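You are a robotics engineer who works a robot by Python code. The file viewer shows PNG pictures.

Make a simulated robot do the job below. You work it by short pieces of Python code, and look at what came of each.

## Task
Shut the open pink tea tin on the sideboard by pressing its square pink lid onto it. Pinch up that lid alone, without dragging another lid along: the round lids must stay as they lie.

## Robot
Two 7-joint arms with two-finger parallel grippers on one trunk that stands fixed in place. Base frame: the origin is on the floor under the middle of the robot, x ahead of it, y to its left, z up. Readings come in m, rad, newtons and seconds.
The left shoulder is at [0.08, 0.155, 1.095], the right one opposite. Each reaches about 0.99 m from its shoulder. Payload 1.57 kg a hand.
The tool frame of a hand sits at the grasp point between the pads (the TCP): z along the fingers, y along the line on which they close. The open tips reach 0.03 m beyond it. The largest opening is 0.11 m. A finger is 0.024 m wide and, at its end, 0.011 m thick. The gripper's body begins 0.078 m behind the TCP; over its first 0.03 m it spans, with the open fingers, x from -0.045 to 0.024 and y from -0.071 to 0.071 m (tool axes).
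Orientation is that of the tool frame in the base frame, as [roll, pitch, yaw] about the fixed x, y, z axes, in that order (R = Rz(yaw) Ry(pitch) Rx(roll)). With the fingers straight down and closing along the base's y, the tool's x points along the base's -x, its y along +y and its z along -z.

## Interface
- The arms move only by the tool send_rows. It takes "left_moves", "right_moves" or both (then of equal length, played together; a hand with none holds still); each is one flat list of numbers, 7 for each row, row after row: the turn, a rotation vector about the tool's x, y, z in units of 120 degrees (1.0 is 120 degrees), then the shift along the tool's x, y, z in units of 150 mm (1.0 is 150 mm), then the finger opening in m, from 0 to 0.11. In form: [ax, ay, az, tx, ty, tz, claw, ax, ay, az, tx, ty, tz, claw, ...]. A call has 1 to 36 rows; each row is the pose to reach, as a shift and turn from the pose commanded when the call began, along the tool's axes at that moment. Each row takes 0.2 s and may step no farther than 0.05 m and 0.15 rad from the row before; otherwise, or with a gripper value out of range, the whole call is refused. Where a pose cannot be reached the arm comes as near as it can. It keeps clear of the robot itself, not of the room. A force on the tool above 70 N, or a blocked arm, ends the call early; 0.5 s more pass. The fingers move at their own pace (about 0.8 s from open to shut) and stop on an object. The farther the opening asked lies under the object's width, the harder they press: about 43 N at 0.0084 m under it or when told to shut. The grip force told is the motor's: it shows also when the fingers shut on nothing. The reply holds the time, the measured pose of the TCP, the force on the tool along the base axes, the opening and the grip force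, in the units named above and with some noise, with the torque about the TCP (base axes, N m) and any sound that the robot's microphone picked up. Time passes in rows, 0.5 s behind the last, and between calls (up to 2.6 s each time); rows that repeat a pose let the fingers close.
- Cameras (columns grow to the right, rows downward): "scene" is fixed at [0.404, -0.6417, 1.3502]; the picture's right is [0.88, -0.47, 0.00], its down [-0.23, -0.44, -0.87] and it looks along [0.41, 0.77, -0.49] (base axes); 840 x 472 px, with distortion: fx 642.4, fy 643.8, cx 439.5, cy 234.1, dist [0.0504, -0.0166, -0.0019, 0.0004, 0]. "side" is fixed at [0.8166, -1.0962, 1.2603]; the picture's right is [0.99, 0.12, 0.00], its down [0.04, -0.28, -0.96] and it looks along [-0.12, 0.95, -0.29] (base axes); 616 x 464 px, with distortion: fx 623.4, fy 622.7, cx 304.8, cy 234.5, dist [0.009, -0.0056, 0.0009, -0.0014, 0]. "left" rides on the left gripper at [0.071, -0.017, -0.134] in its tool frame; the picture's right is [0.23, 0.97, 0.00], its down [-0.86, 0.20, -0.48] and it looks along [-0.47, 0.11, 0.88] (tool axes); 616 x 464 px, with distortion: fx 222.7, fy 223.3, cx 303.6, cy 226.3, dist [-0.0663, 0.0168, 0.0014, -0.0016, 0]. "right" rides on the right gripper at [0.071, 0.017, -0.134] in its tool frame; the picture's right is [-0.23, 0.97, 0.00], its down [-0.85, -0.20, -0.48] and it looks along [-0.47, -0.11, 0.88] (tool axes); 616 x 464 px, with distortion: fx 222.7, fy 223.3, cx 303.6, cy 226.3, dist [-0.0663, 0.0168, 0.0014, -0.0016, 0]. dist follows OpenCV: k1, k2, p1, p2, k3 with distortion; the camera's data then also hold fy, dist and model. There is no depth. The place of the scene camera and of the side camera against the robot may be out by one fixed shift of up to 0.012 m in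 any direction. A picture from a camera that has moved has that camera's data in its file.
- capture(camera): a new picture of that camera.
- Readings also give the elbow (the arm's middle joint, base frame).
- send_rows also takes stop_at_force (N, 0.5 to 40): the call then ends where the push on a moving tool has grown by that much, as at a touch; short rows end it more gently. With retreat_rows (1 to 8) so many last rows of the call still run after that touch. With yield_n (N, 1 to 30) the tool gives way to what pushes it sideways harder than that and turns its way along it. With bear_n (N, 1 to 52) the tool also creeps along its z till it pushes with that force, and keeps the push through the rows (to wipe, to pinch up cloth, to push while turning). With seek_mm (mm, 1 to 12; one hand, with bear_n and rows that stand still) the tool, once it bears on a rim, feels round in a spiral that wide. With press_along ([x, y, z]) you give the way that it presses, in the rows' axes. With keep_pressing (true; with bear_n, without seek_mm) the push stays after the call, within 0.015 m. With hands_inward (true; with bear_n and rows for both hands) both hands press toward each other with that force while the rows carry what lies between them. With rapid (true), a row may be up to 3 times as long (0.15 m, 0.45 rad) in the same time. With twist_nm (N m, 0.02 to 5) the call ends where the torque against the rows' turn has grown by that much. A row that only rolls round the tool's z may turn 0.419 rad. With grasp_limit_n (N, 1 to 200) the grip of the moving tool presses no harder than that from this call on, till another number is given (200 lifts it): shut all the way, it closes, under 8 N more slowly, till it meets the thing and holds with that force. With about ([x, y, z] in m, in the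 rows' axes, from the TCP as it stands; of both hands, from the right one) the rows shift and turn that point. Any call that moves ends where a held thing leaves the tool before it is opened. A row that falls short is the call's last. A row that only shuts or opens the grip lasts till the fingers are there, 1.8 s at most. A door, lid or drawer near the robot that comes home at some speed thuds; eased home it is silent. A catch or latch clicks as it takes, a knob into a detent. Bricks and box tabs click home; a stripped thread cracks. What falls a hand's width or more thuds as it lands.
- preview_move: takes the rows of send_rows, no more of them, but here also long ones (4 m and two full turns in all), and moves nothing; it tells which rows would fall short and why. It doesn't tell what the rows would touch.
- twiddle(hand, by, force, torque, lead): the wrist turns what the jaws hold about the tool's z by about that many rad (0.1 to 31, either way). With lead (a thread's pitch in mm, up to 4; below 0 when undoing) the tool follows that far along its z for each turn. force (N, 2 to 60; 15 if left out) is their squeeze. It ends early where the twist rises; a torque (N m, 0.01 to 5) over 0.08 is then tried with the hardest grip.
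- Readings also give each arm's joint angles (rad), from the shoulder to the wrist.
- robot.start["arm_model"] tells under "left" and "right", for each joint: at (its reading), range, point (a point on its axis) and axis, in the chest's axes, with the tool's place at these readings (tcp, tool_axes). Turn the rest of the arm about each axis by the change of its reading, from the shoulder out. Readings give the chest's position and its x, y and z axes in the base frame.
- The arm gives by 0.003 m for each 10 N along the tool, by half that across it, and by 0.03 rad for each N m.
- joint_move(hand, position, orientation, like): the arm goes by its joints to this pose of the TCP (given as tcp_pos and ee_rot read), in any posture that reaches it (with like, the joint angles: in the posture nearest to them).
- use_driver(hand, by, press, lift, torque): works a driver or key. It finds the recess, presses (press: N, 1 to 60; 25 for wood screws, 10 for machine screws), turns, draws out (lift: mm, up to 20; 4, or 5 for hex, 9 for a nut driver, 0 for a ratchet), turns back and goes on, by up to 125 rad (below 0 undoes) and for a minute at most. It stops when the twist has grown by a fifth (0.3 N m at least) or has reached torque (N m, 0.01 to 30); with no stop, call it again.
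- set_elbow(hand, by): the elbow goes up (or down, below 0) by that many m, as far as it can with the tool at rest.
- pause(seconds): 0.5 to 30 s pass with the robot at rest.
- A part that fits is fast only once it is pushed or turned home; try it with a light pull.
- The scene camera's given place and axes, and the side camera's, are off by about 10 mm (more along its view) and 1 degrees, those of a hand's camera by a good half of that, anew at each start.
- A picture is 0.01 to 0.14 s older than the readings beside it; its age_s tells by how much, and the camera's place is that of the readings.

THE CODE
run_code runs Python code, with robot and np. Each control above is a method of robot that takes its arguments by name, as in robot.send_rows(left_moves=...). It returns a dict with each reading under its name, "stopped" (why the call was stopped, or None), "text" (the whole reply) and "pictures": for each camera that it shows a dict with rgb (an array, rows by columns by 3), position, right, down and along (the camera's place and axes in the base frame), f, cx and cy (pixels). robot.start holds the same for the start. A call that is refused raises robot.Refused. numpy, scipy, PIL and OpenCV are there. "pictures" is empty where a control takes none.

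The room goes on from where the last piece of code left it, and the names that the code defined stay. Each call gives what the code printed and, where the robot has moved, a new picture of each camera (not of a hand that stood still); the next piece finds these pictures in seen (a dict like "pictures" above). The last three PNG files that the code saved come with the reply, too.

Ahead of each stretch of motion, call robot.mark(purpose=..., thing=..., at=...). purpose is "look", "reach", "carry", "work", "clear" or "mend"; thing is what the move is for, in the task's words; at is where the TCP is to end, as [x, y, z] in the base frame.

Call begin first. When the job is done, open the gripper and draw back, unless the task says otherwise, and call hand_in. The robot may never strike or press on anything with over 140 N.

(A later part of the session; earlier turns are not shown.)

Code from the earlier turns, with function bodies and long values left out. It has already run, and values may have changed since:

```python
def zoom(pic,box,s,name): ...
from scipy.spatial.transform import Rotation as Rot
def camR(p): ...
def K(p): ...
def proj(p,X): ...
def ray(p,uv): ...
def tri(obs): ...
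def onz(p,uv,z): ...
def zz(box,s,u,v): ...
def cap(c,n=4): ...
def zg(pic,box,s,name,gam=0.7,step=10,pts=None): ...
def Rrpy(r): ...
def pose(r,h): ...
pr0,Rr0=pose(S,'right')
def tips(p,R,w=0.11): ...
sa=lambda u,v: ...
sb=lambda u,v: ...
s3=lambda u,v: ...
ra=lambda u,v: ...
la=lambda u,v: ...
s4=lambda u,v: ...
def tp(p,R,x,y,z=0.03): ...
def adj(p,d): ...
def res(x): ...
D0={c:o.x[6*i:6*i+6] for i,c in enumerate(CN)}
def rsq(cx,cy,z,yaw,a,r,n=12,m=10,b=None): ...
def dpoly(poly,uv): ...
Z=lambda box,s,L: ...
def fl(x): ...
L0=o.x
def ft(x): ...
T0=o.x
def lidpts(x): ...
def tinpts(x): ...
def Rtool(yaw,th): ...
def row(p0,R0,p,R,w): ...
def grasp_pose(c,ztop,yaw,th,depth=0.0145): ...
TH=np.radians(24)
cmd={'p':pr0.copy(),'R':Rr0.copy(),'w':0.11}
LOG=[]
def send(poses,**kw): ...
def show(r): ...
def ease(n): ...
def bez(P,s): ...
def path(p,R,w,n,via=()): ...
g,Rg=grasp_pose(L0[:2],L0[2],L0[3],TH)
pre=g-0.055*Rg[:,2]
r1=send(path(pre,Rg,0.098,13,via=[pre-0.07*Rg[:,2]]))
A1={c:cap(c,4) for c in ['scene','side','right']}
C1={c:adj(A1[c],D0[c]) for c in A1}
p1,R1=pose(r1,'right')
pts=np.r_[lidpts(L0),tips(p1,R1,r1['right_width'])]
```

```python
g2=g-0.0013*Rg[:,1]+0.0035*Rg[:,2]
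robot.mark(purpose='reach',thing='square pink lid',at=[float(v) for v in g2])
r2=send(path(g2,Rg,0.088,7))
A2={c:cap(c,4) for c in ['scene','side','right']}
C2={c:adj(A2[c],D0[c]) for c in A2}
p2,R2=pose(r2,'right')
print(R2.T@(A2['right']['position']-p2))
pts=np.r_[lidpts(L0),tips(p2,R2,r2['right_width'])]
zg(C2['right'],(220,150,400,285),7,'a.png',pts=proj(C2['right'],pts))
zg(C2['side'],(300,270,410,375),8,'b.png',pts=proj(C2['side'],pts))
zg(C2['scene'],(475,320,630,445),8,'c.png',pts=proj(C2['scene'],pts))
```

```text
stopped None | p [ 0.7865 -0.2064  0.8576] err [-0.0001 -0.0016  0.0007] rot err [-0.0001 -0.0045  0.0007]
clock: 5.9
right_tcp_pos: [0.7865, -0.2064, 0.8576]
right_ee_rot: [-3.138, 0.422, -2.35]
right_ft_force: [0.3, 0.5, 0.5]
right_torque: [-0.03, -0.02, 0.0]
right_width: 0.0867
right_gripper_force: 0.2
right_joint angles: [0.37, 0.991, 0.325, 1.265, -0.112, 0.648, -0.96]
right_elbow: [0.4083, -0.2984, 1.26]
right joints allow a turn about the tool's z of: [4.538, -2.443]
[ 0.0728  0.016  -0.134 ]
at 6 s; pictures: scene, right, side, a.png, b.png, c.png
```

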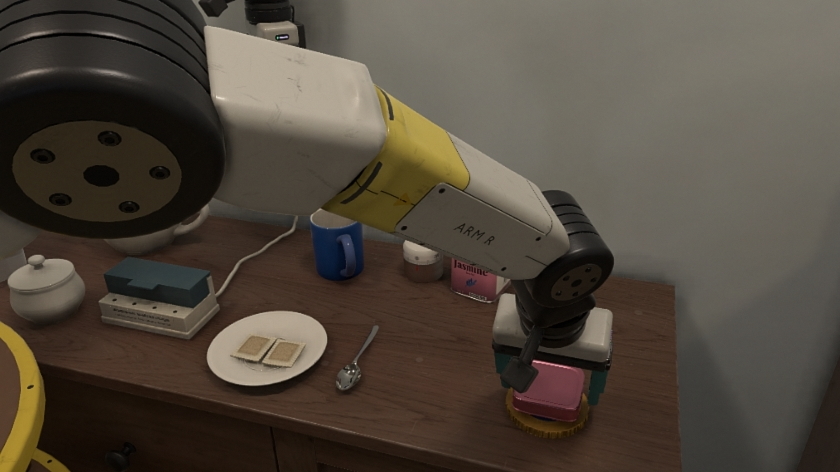

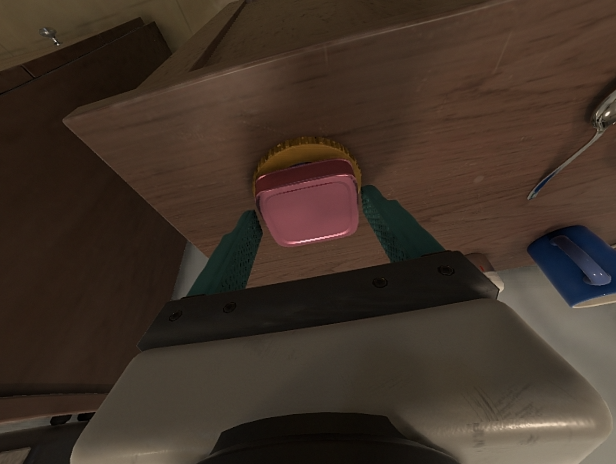

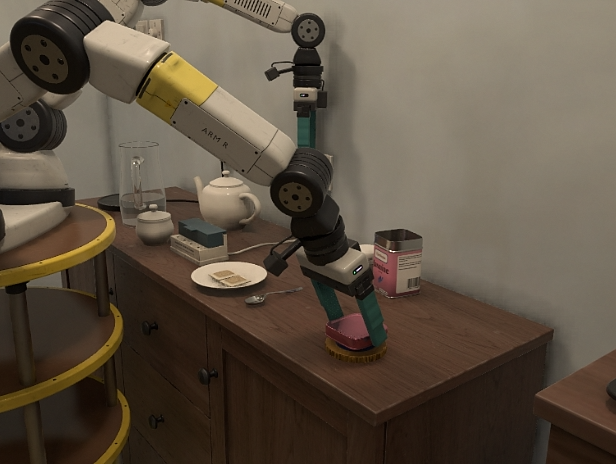

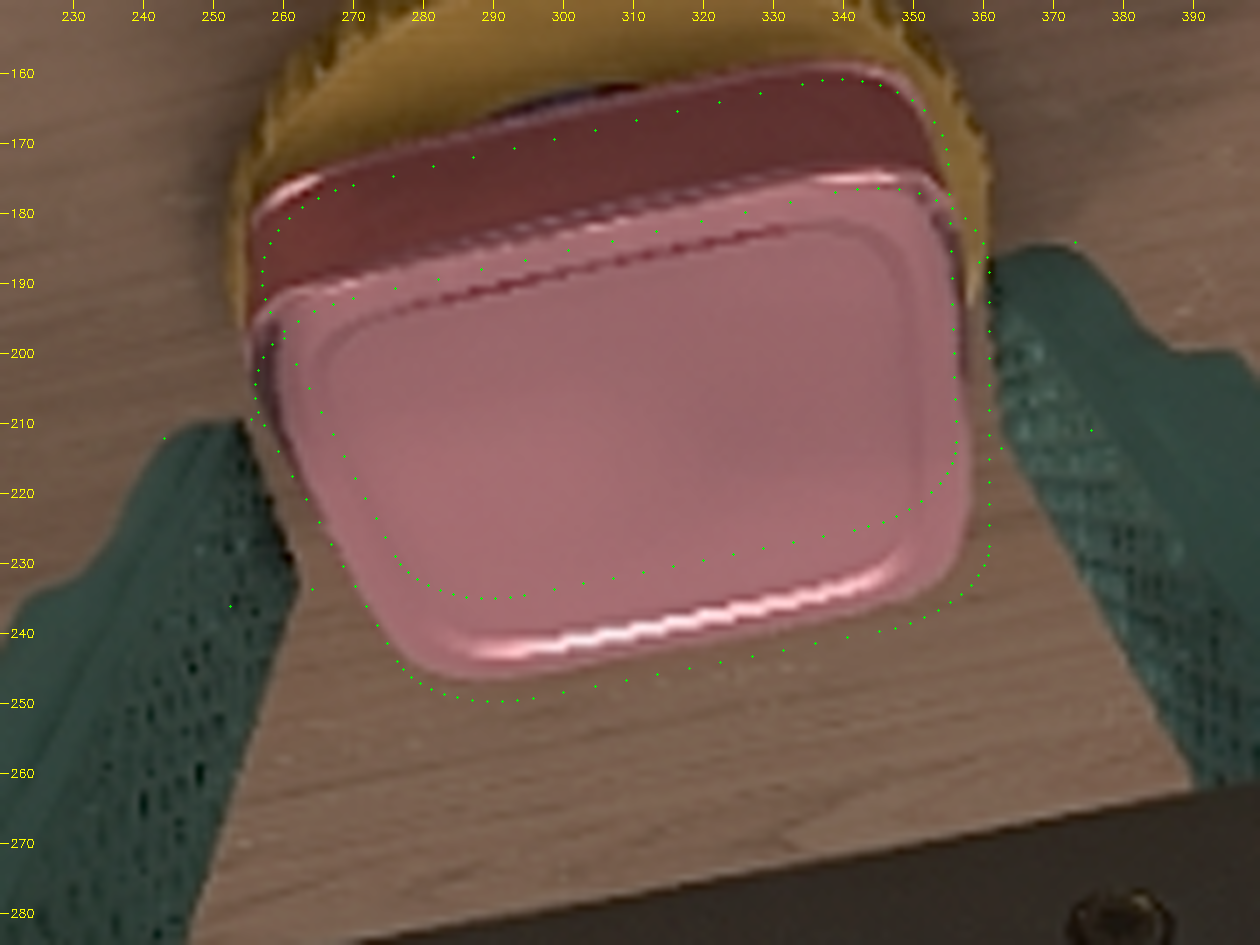

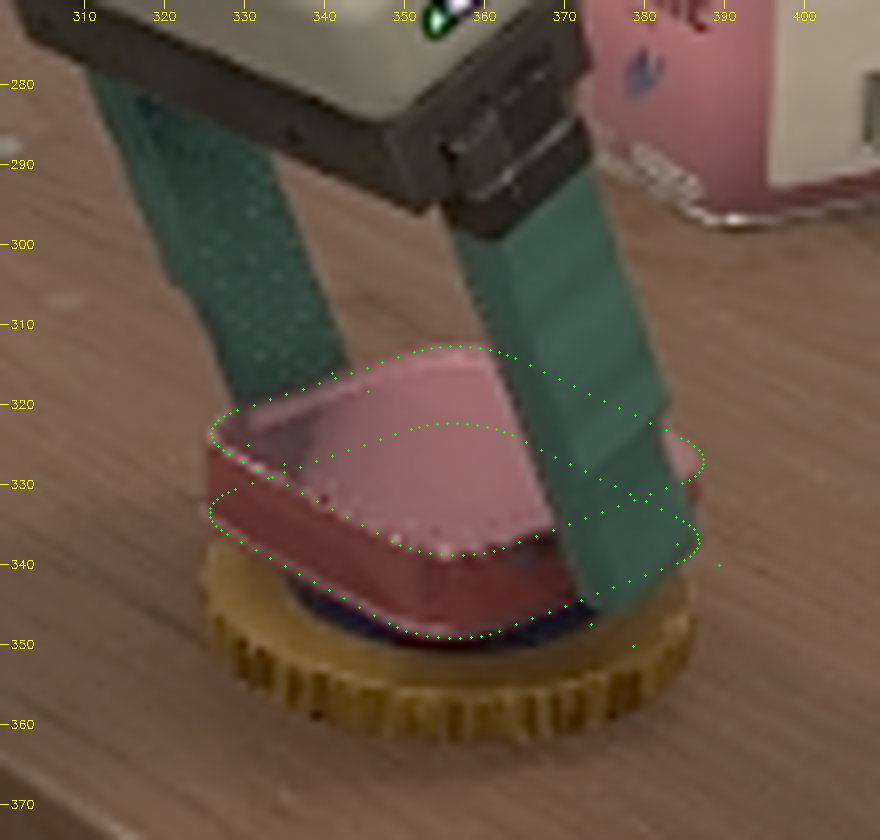

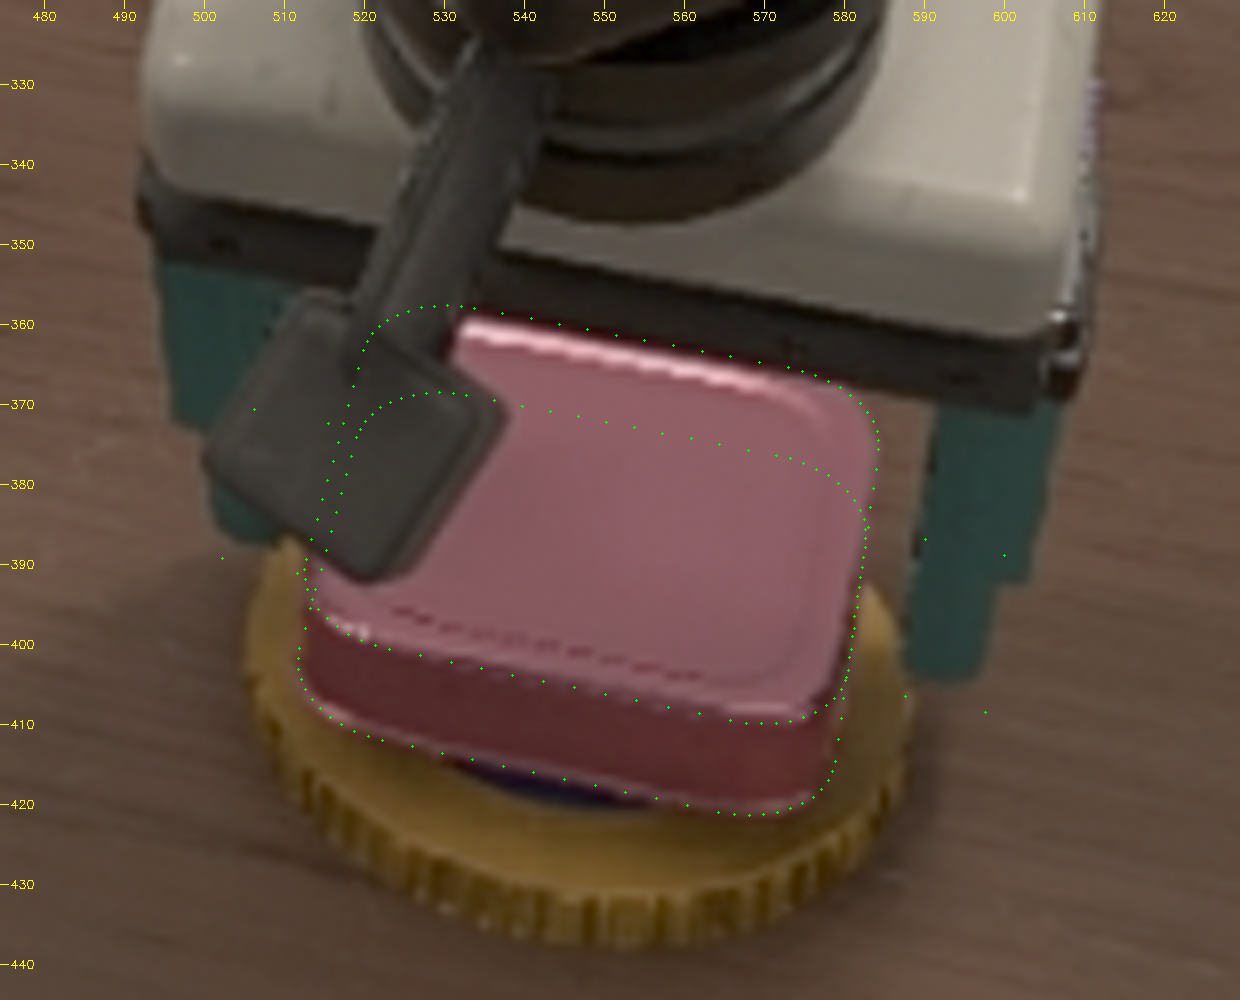

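```python
g3=g2+0.001*Rg[:,1]+np.array([0,0,-0.0015])
robot.mark(purpose='reach',thing='square pink lid',at=[float(v) for v in g3])
r3=send([(g3,Rg,0.084),(g3,Rg,0.0),(g3,Rg,0.0)],grasp_limit_n=35)
A3={c:cap(c,3) for c in ['scene','side','right']}
if 0.068<r3['right_width']<0.079 and r3['right_gripper_force']>20:
    up=g3+[0,0,0.05]
    robot.mark(purpose='carry',thing='square pink lid',at=[float(v) for v in up])
    r4=send(path(up,Rg,0.0,7))
    A4={c:cap(c,4) for c in ['scene','side','right']}
    zg(A3['right'],(220,130,400,265),7,'a.png')
    zg(A4['right'],(220,130,400,265),7,'b.png')
    zg(A4['side'],(300,250,410,375),8,'c.png')
```

```text
stopped None | p [ 0.7862 -0.2059  0.8574] err [ 0.0003 -0.0018  0.002 ] rot err [0.0011 0.0009 0.0008]
clock: 6.7
right_tcp_pos: [0.7862, -0.2059, 0.8574]
right_ee_rot: [3.14, 0.419, -2.352]
right_ft_force: [1.1, 0.3, 2.1]
right_mean force: [0.32, 0.74, 2.38]
right_torque: [0.06, 0.01, -0.03]
right_width: 0.0809
right_gripper_force: 33.0
right_joint angles: [0.37, 0.993, 0.326, 1.264, -0.11, 0.651, -0.96]
right_elbow: [0.4051, -0.2993, 1.2589]
right joints allow a turn about the tool's z of: [4.712, -2.443]
at 7 s; pictures: scene, right, side
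```

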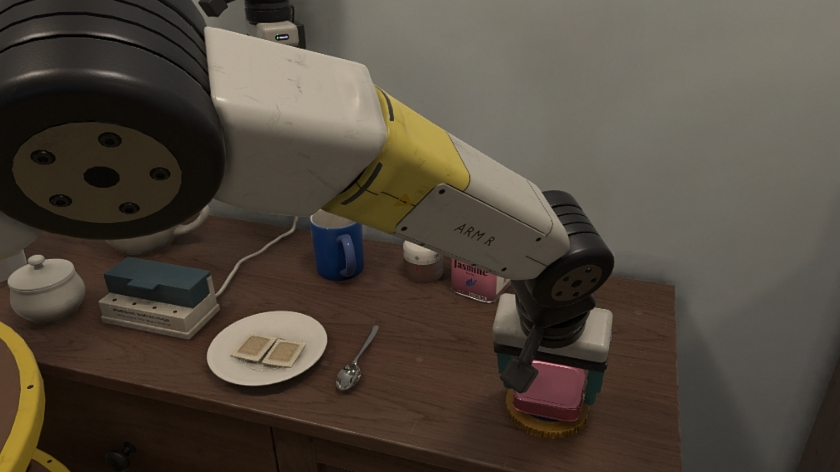

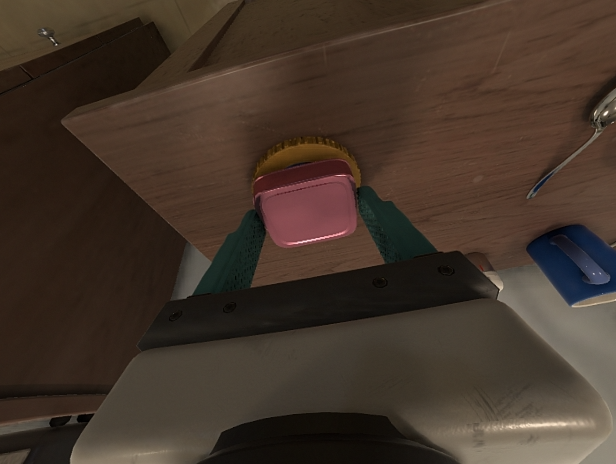

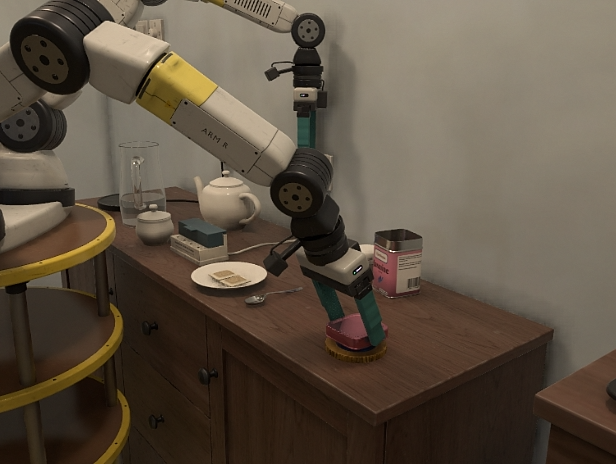

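```python
C3={c:adj(A3[c],D0[c]) for c in A3}
zg(C3['right'],(220,130,400,265),7,'a.png')
zg(C3['side'],(310,290,410,375),10,'b.png',pts=proj(C3['side'],lidpts(L0)))
zg(C3['scene'],(485,340,620,445),9,'c.png',pts=proj(C3['scene'],lidpts(L0)))
```

```text
at 7 s; pictures: a.png, b.png, c.png
```

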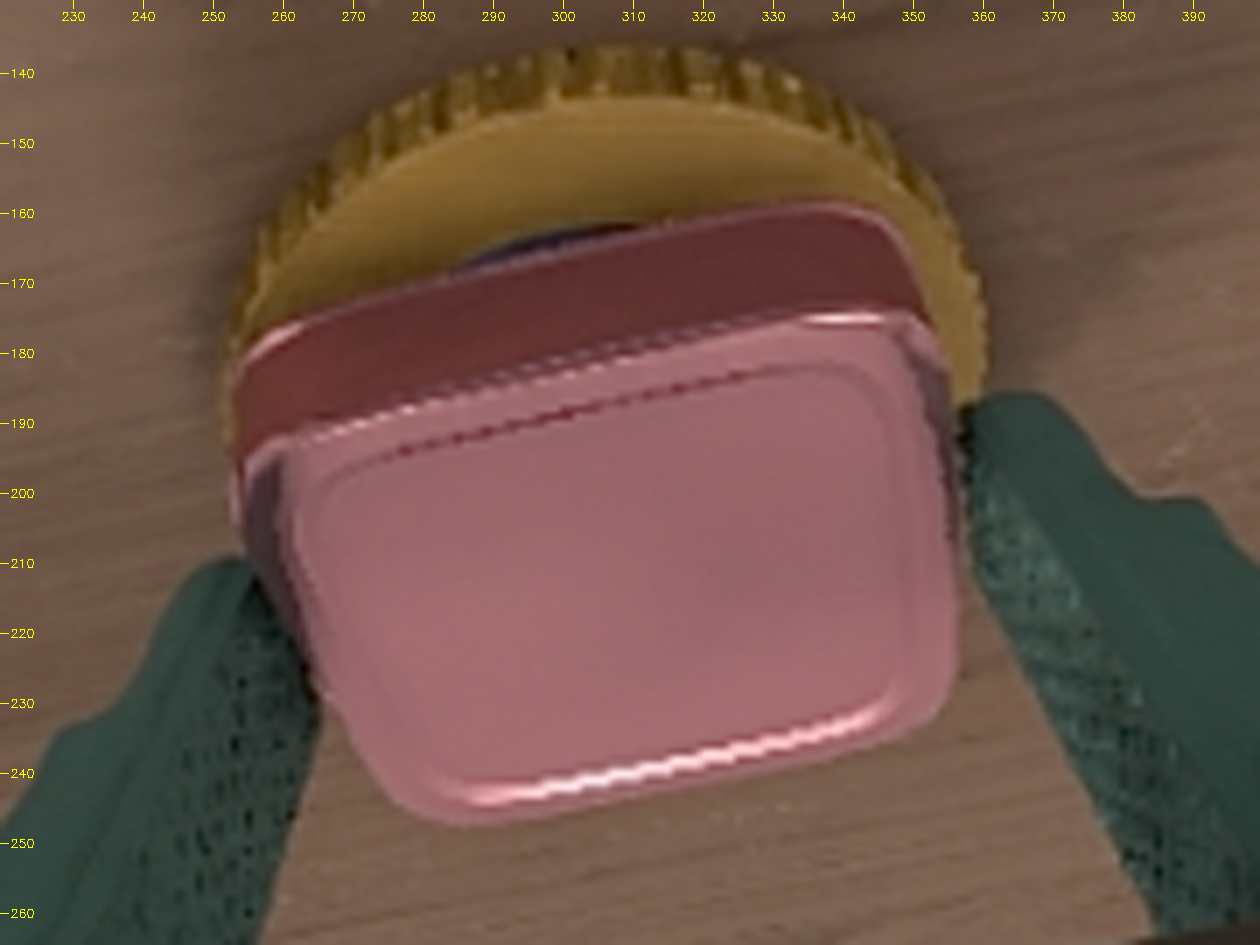

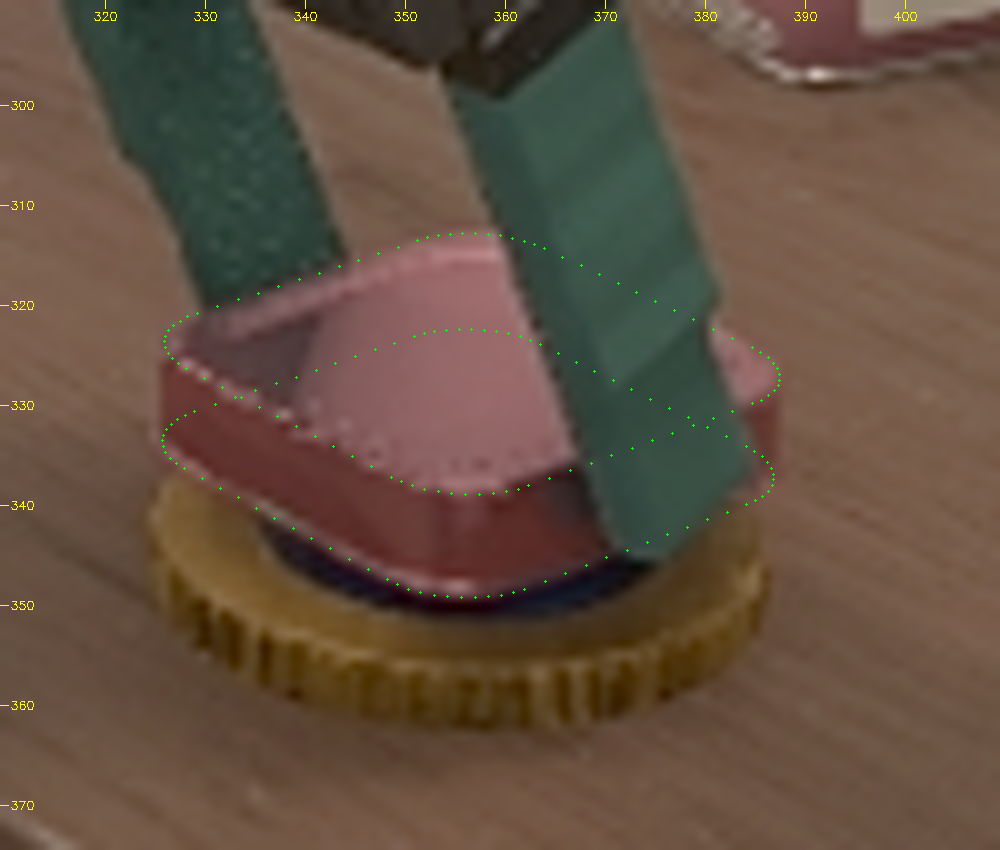

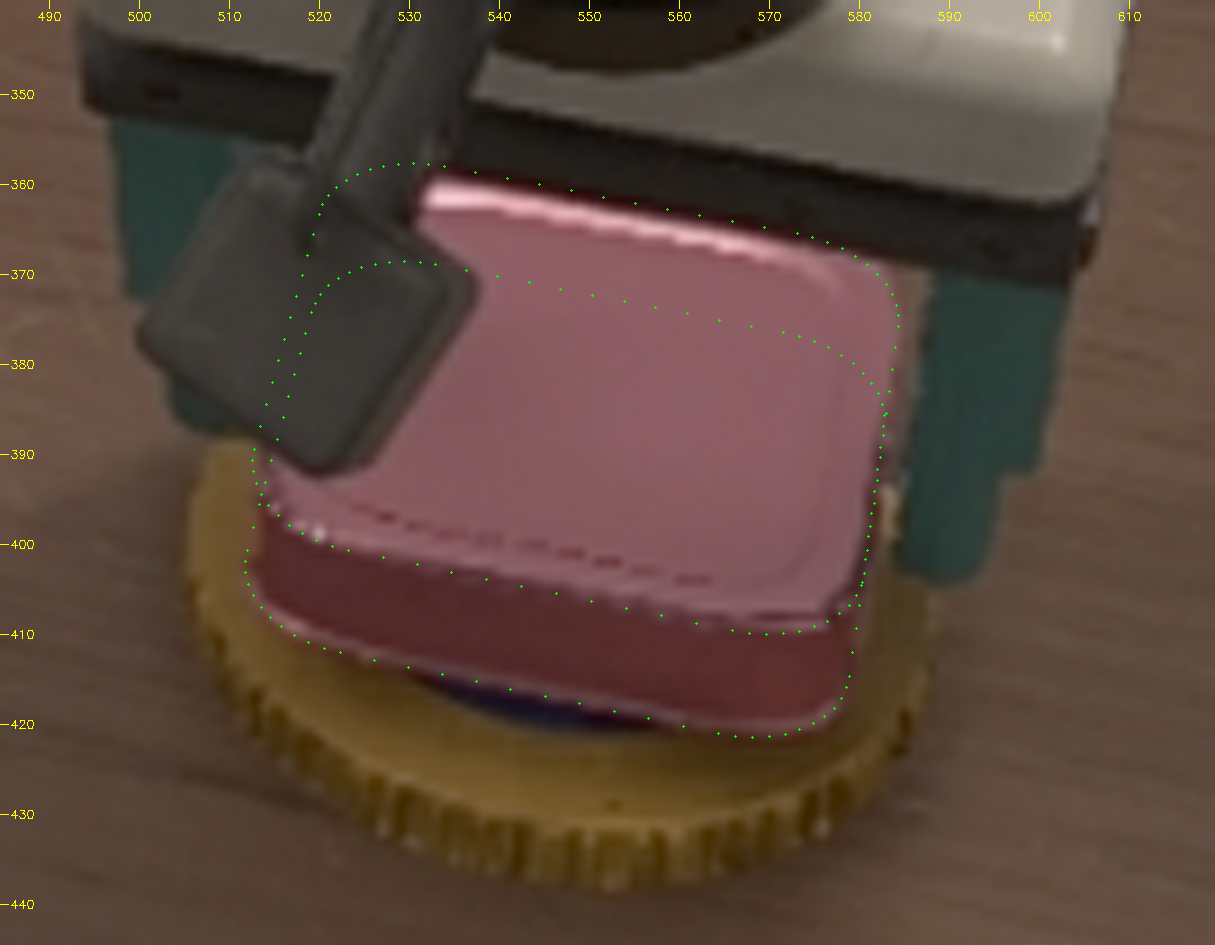

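```python
up=g3+[0,0,0.05]
robot.mark(purpose='carry',thing='square pink lid',at=[float(v) for v in up])
r4=send(path(up,Rg,0.0,7))
A4={c:cap(c,4) for c in ['scene','side','right']}
zg(A4['right'],(220,100,400,265),6,'a.png')
zg(A4['scene'],(485,310,630,445),8,'b.png')
zg(A4['side'],(300,260,410,375),8,'c.png')
```

```text
stopped None | p [ 0.7862 -0.2047  0.9062] err [ 0.0003 -0.0006  0.0008] rot err [-0.001   0.0002  0.0029]
clock: 8.4
right_tcp_pos: [0.7862, -0.2047, 0.9062]
right_ee_rot: [-3.141, 0.418, -2.349]
right_ft_force: [-0.7, -0.3, 0.8]
right_torque: [0.0, -0.01, 0.01]
right_width: 0.0809
right_gripper_force: 32.6
right_joint angles: [0.36, 0.918, 0.33, 1.262, -0.103, 0.721, -0.937]
right_elbow: [0.3979, -0.2905, 1.2858]
right joints allow a turn about the tool's z of: [4.538, -2.443]
at 8 s; pictures: scene, right, side, a.png, b.png, c.png
```

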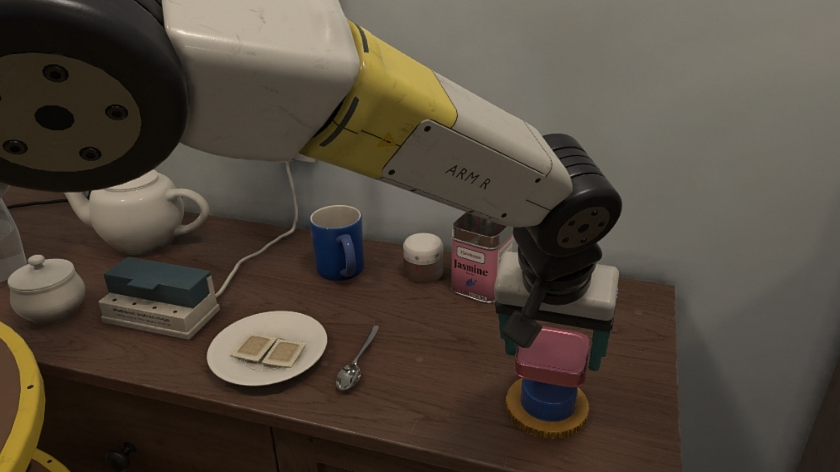

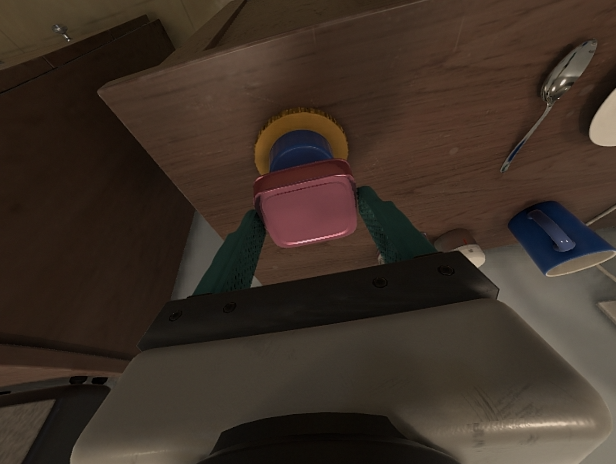

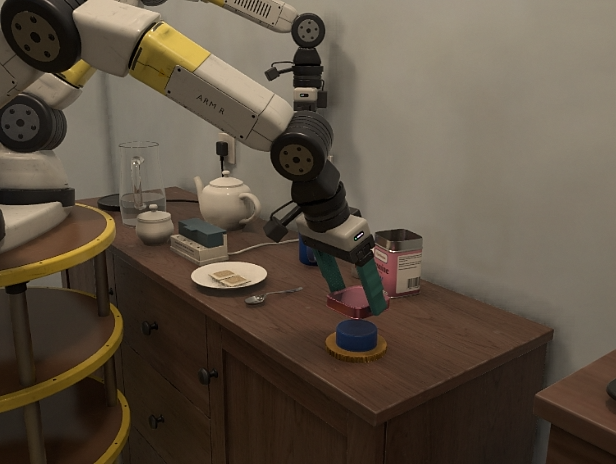

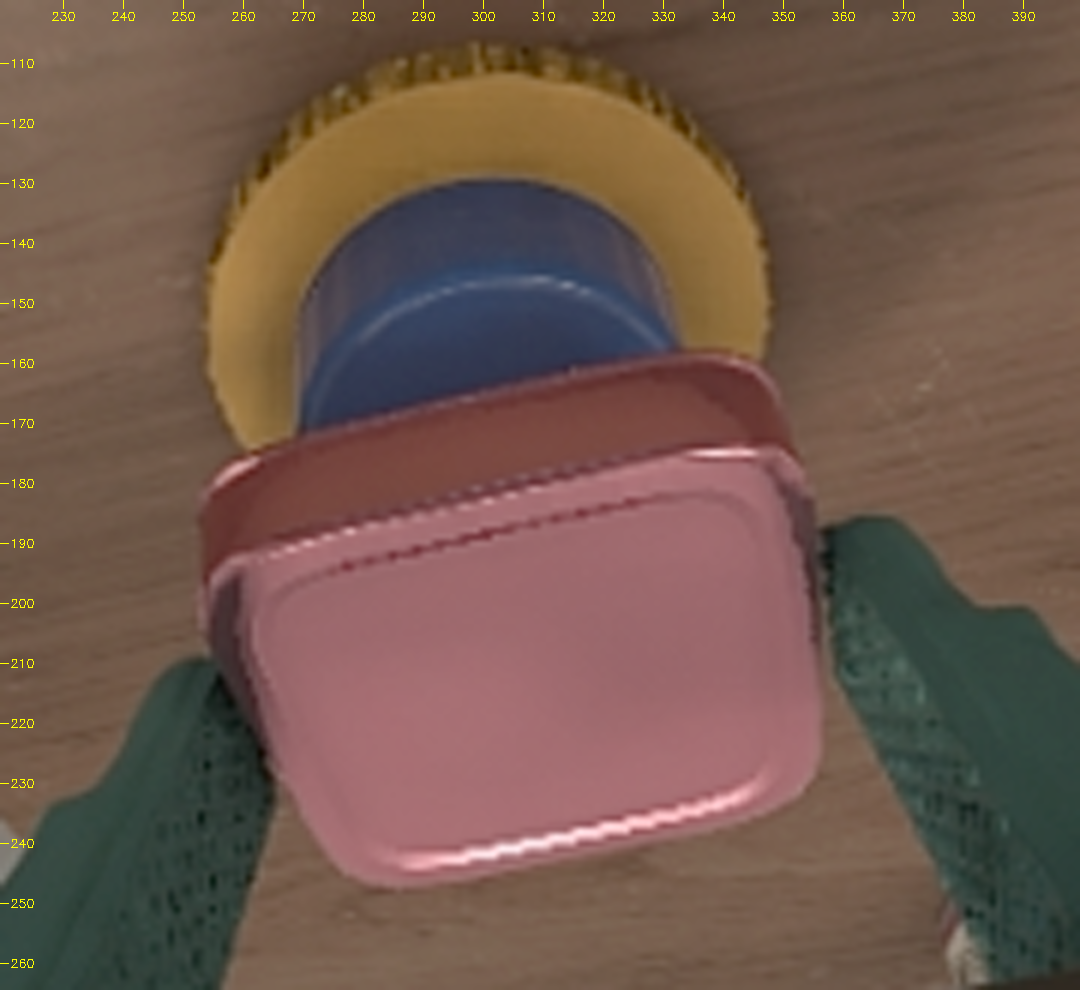

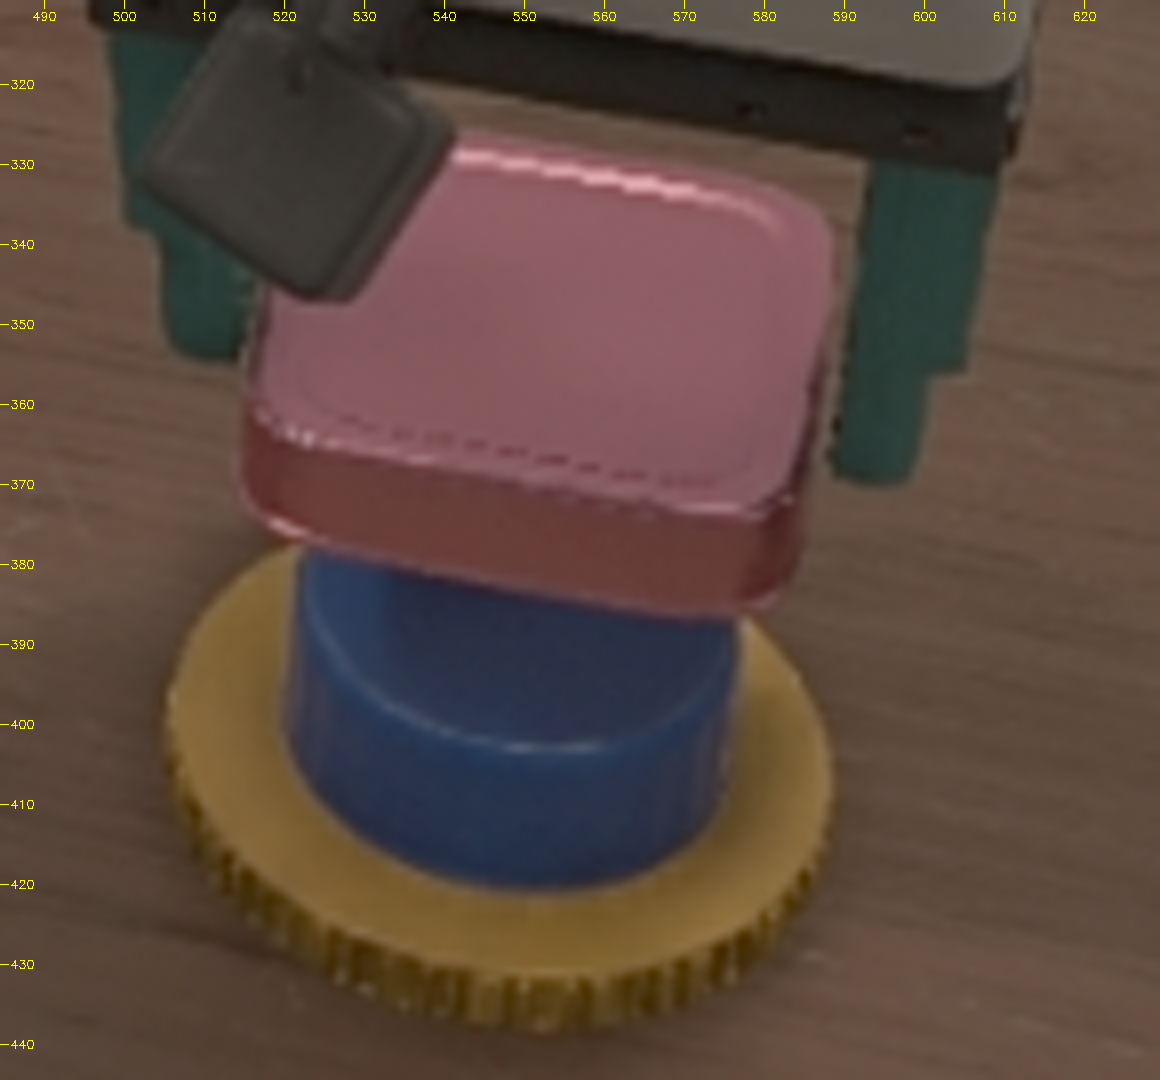

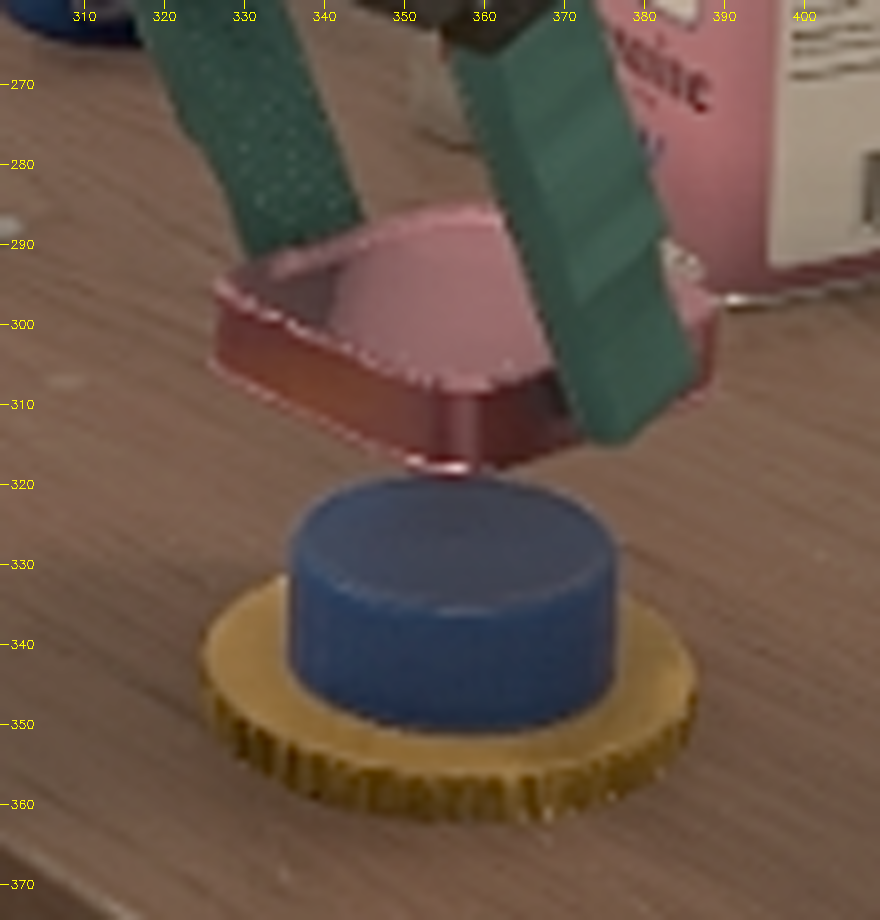

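```python
off=Rg.T@(L0[:3]-g3+[0,0,-0.0008])   # lid top centre in the tool frame
Rt=Rtool(T0[3],TH)
hov=np.array([T0[0],T0[1],T0[2]+0.017+0.014])-Rt@off
pp=path(hov,Rt,0.0,14,via=[cmd['p']+[0.01,0.04,0.10],hov+[-0.005,-0.02,0.045]])
for p,R,w in pp:
    c=p+R@off; print(np.round(np.linalg.norm(c[:2]-T0[:2]),3),np.round(c[2]-0.017-T0[2],3),end=' | ')
robot.mark(purpose='carry',thing='square pink lid',at=[float(v) for v in hov])
r5=send(pp)
A5={c:cap(c,6) for c in ['scene','side','right']}
C5={c:adj(A5[c],D0[c]) for c in A5}
Lh=L0.copy();Lh[:3]=hov+Rt@off;Lh[3]=T0[3]
pts=np.r_[lidpts(Lh),tinpts(T0)]
zg(C5['right'],(220,90,400,265),6,'a.png',pts=proj(C5['right'],pts))
zg(C5['scene'],(425,170,545,310),8,'b.png',pts=proj(C5['scene'],pts))
zg(C5['side'],(345,185,450,305),9,'c.png',pts=proj(C5['side'],pts))
```

```text
0.259 -0.038 | 0.253 -0.026 | 0.241 -0.011 | 0.221 0.006 | 0.193 0.021 | 0.16 0.033 | 0.123 0.04 | 0.087 0.042 | 0.055 0.04 | 0.031 0.035 | 0.014 0.028 | 0.005 0.021 | 0.001 0.016 | 0.0 0.014 | stopped None | p [0.8499 0.0503 0.9609] err [-0.0001  0.     -0.0006] rot err [-0.0078 -0.0074  0.0003]
clock: 12.2
right_tcp_pos: [0.8499, 0.0503, 0.9609]
right_ee_rot: [-3.13, 0.421, -2.576]
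right_ft_force: [0.0, -0.3, 0.0]
right_torque: [-0.02, -0.01, 0.02]
right_width: 0.0809
right_gripper_force: 32.9
right_joint angles: [-0.192, 1.066, 0.113, 0.878, -0.161, 0.834, -0.278]
right_elbow: [0.4352, -0.1066, 1.2589]
right joints allow a turn about the tool's z of: [3.665, -2.967]
at 12 s; pictures: scene, right, side, a.png, b.png, c.png
```

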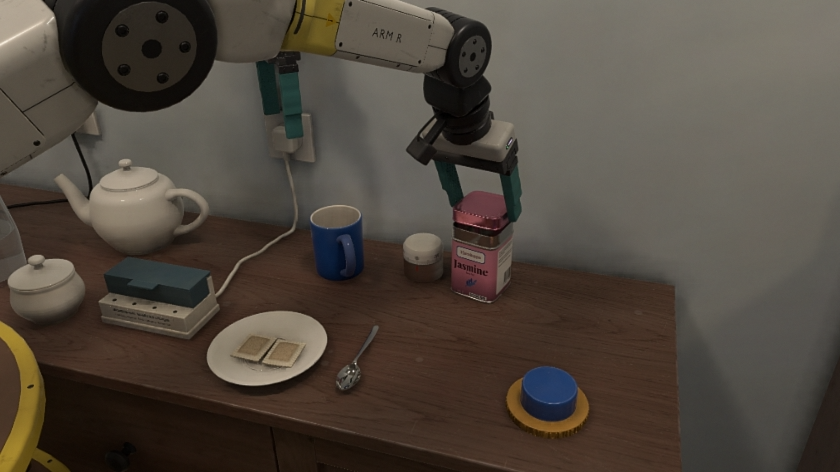

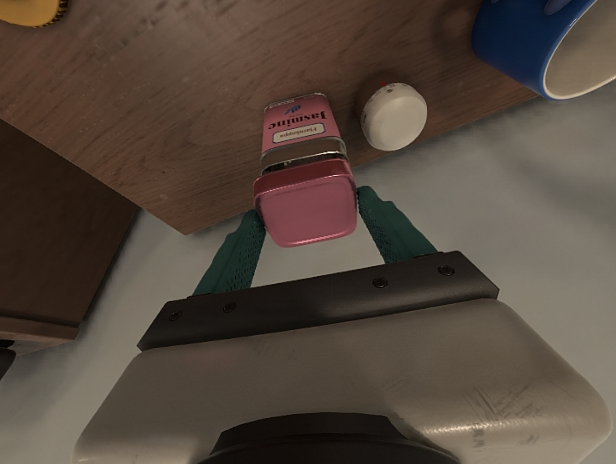

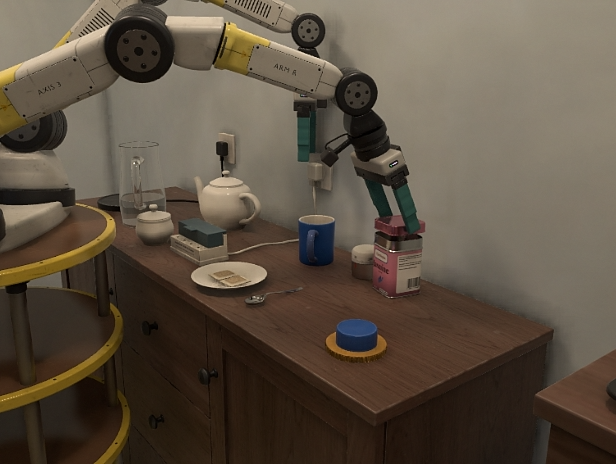

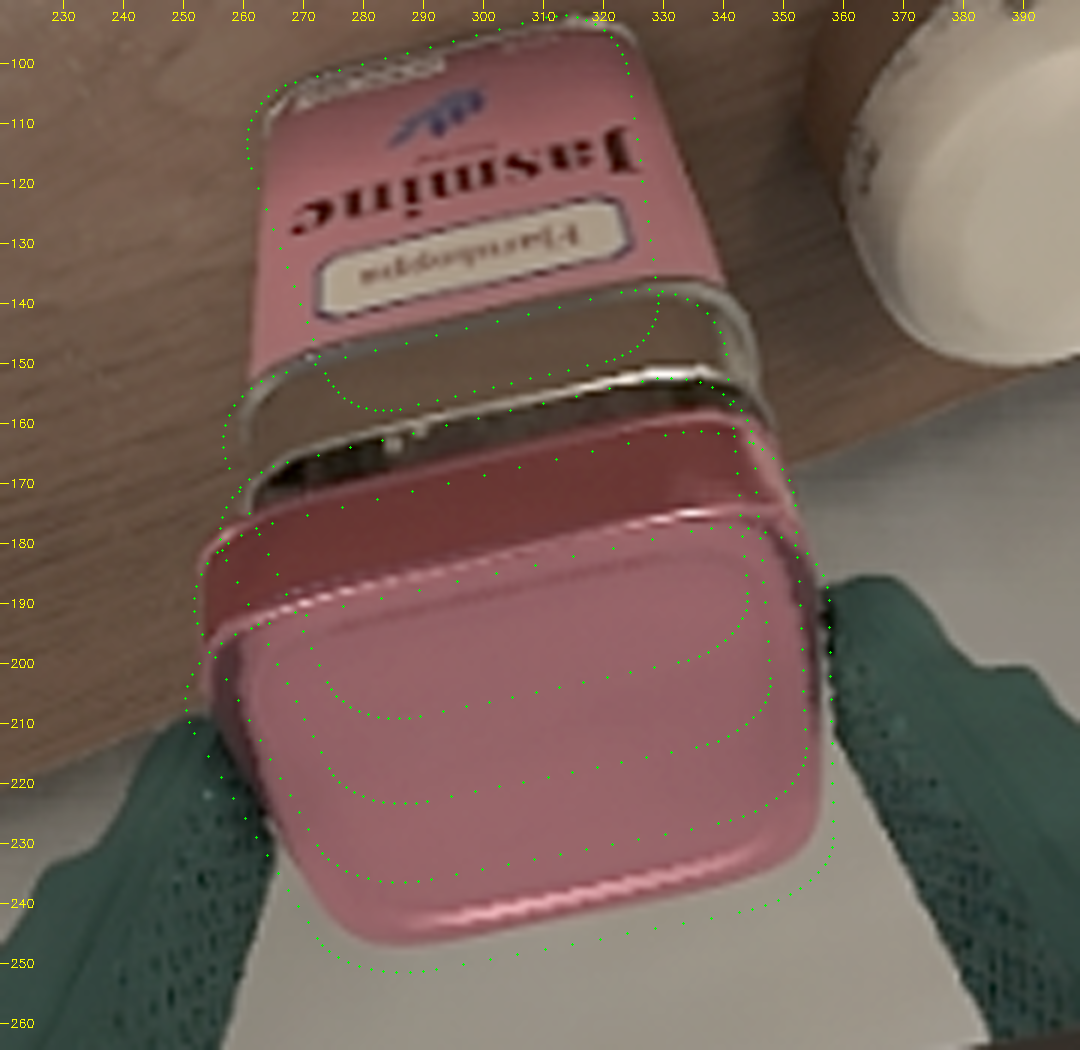

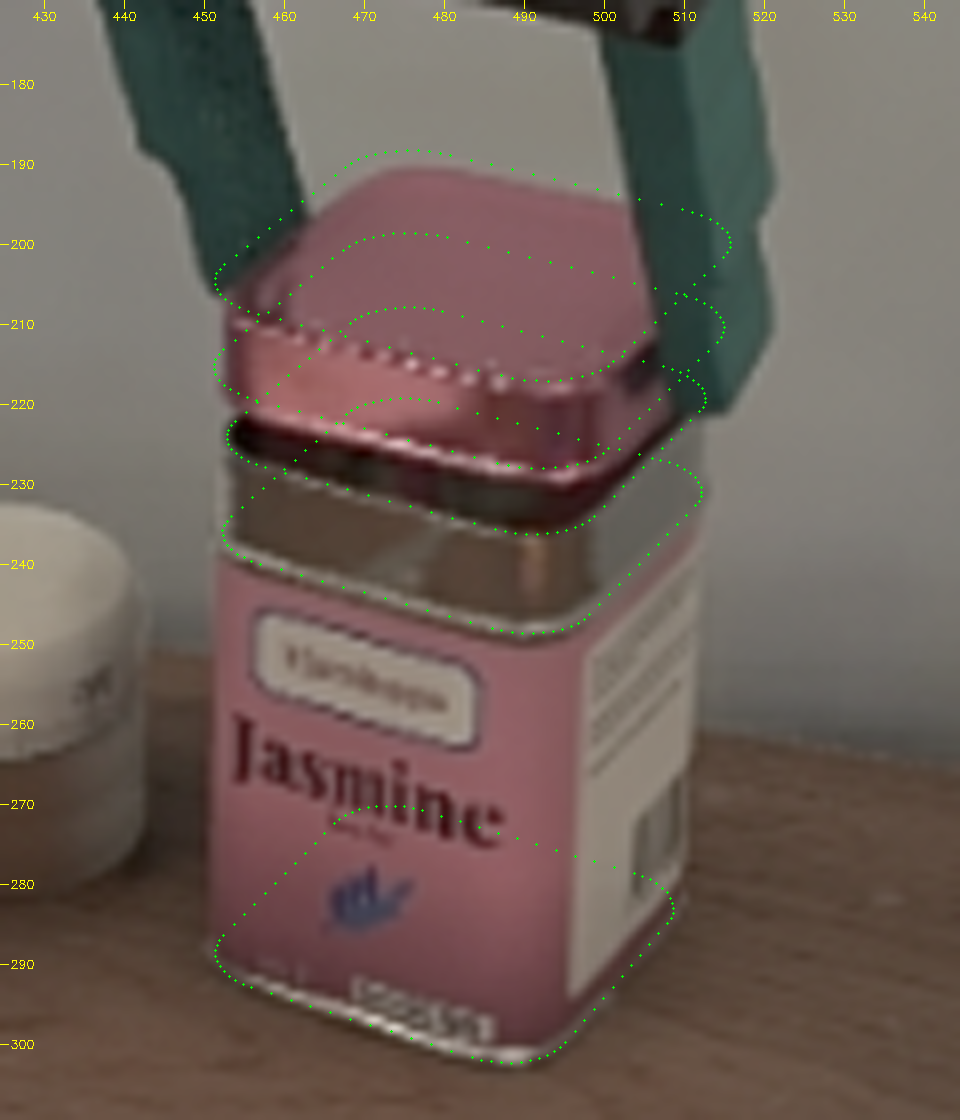

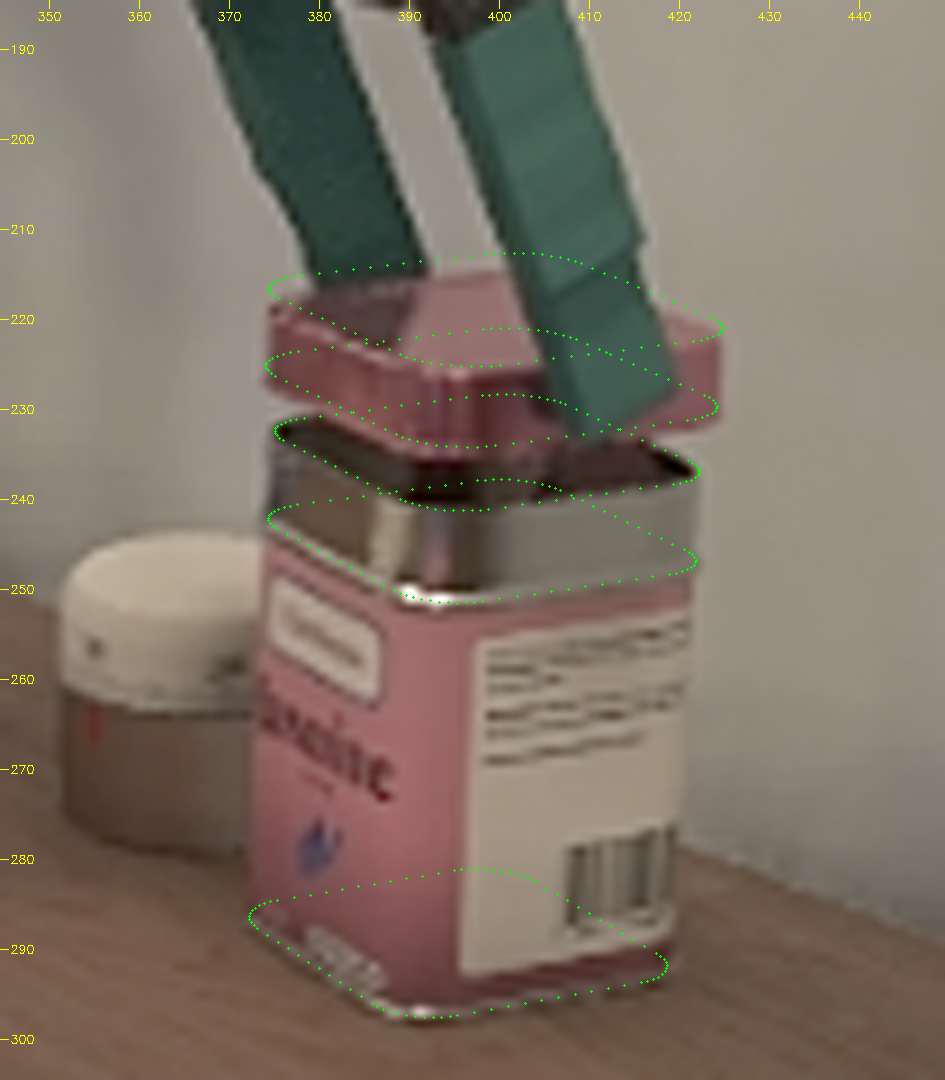

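```python
zg(C5['right'],(240,85,370,255),8,'a.png',step=1000)
zg(C5['scene'],(440,180,530,260),14,'b.png',step=1000)
zg(C5['side'],(362,205,437,265),16,'c.png',step=1000)
```

```text
at 12 s; pictures: a.png, b.png, c.png
```

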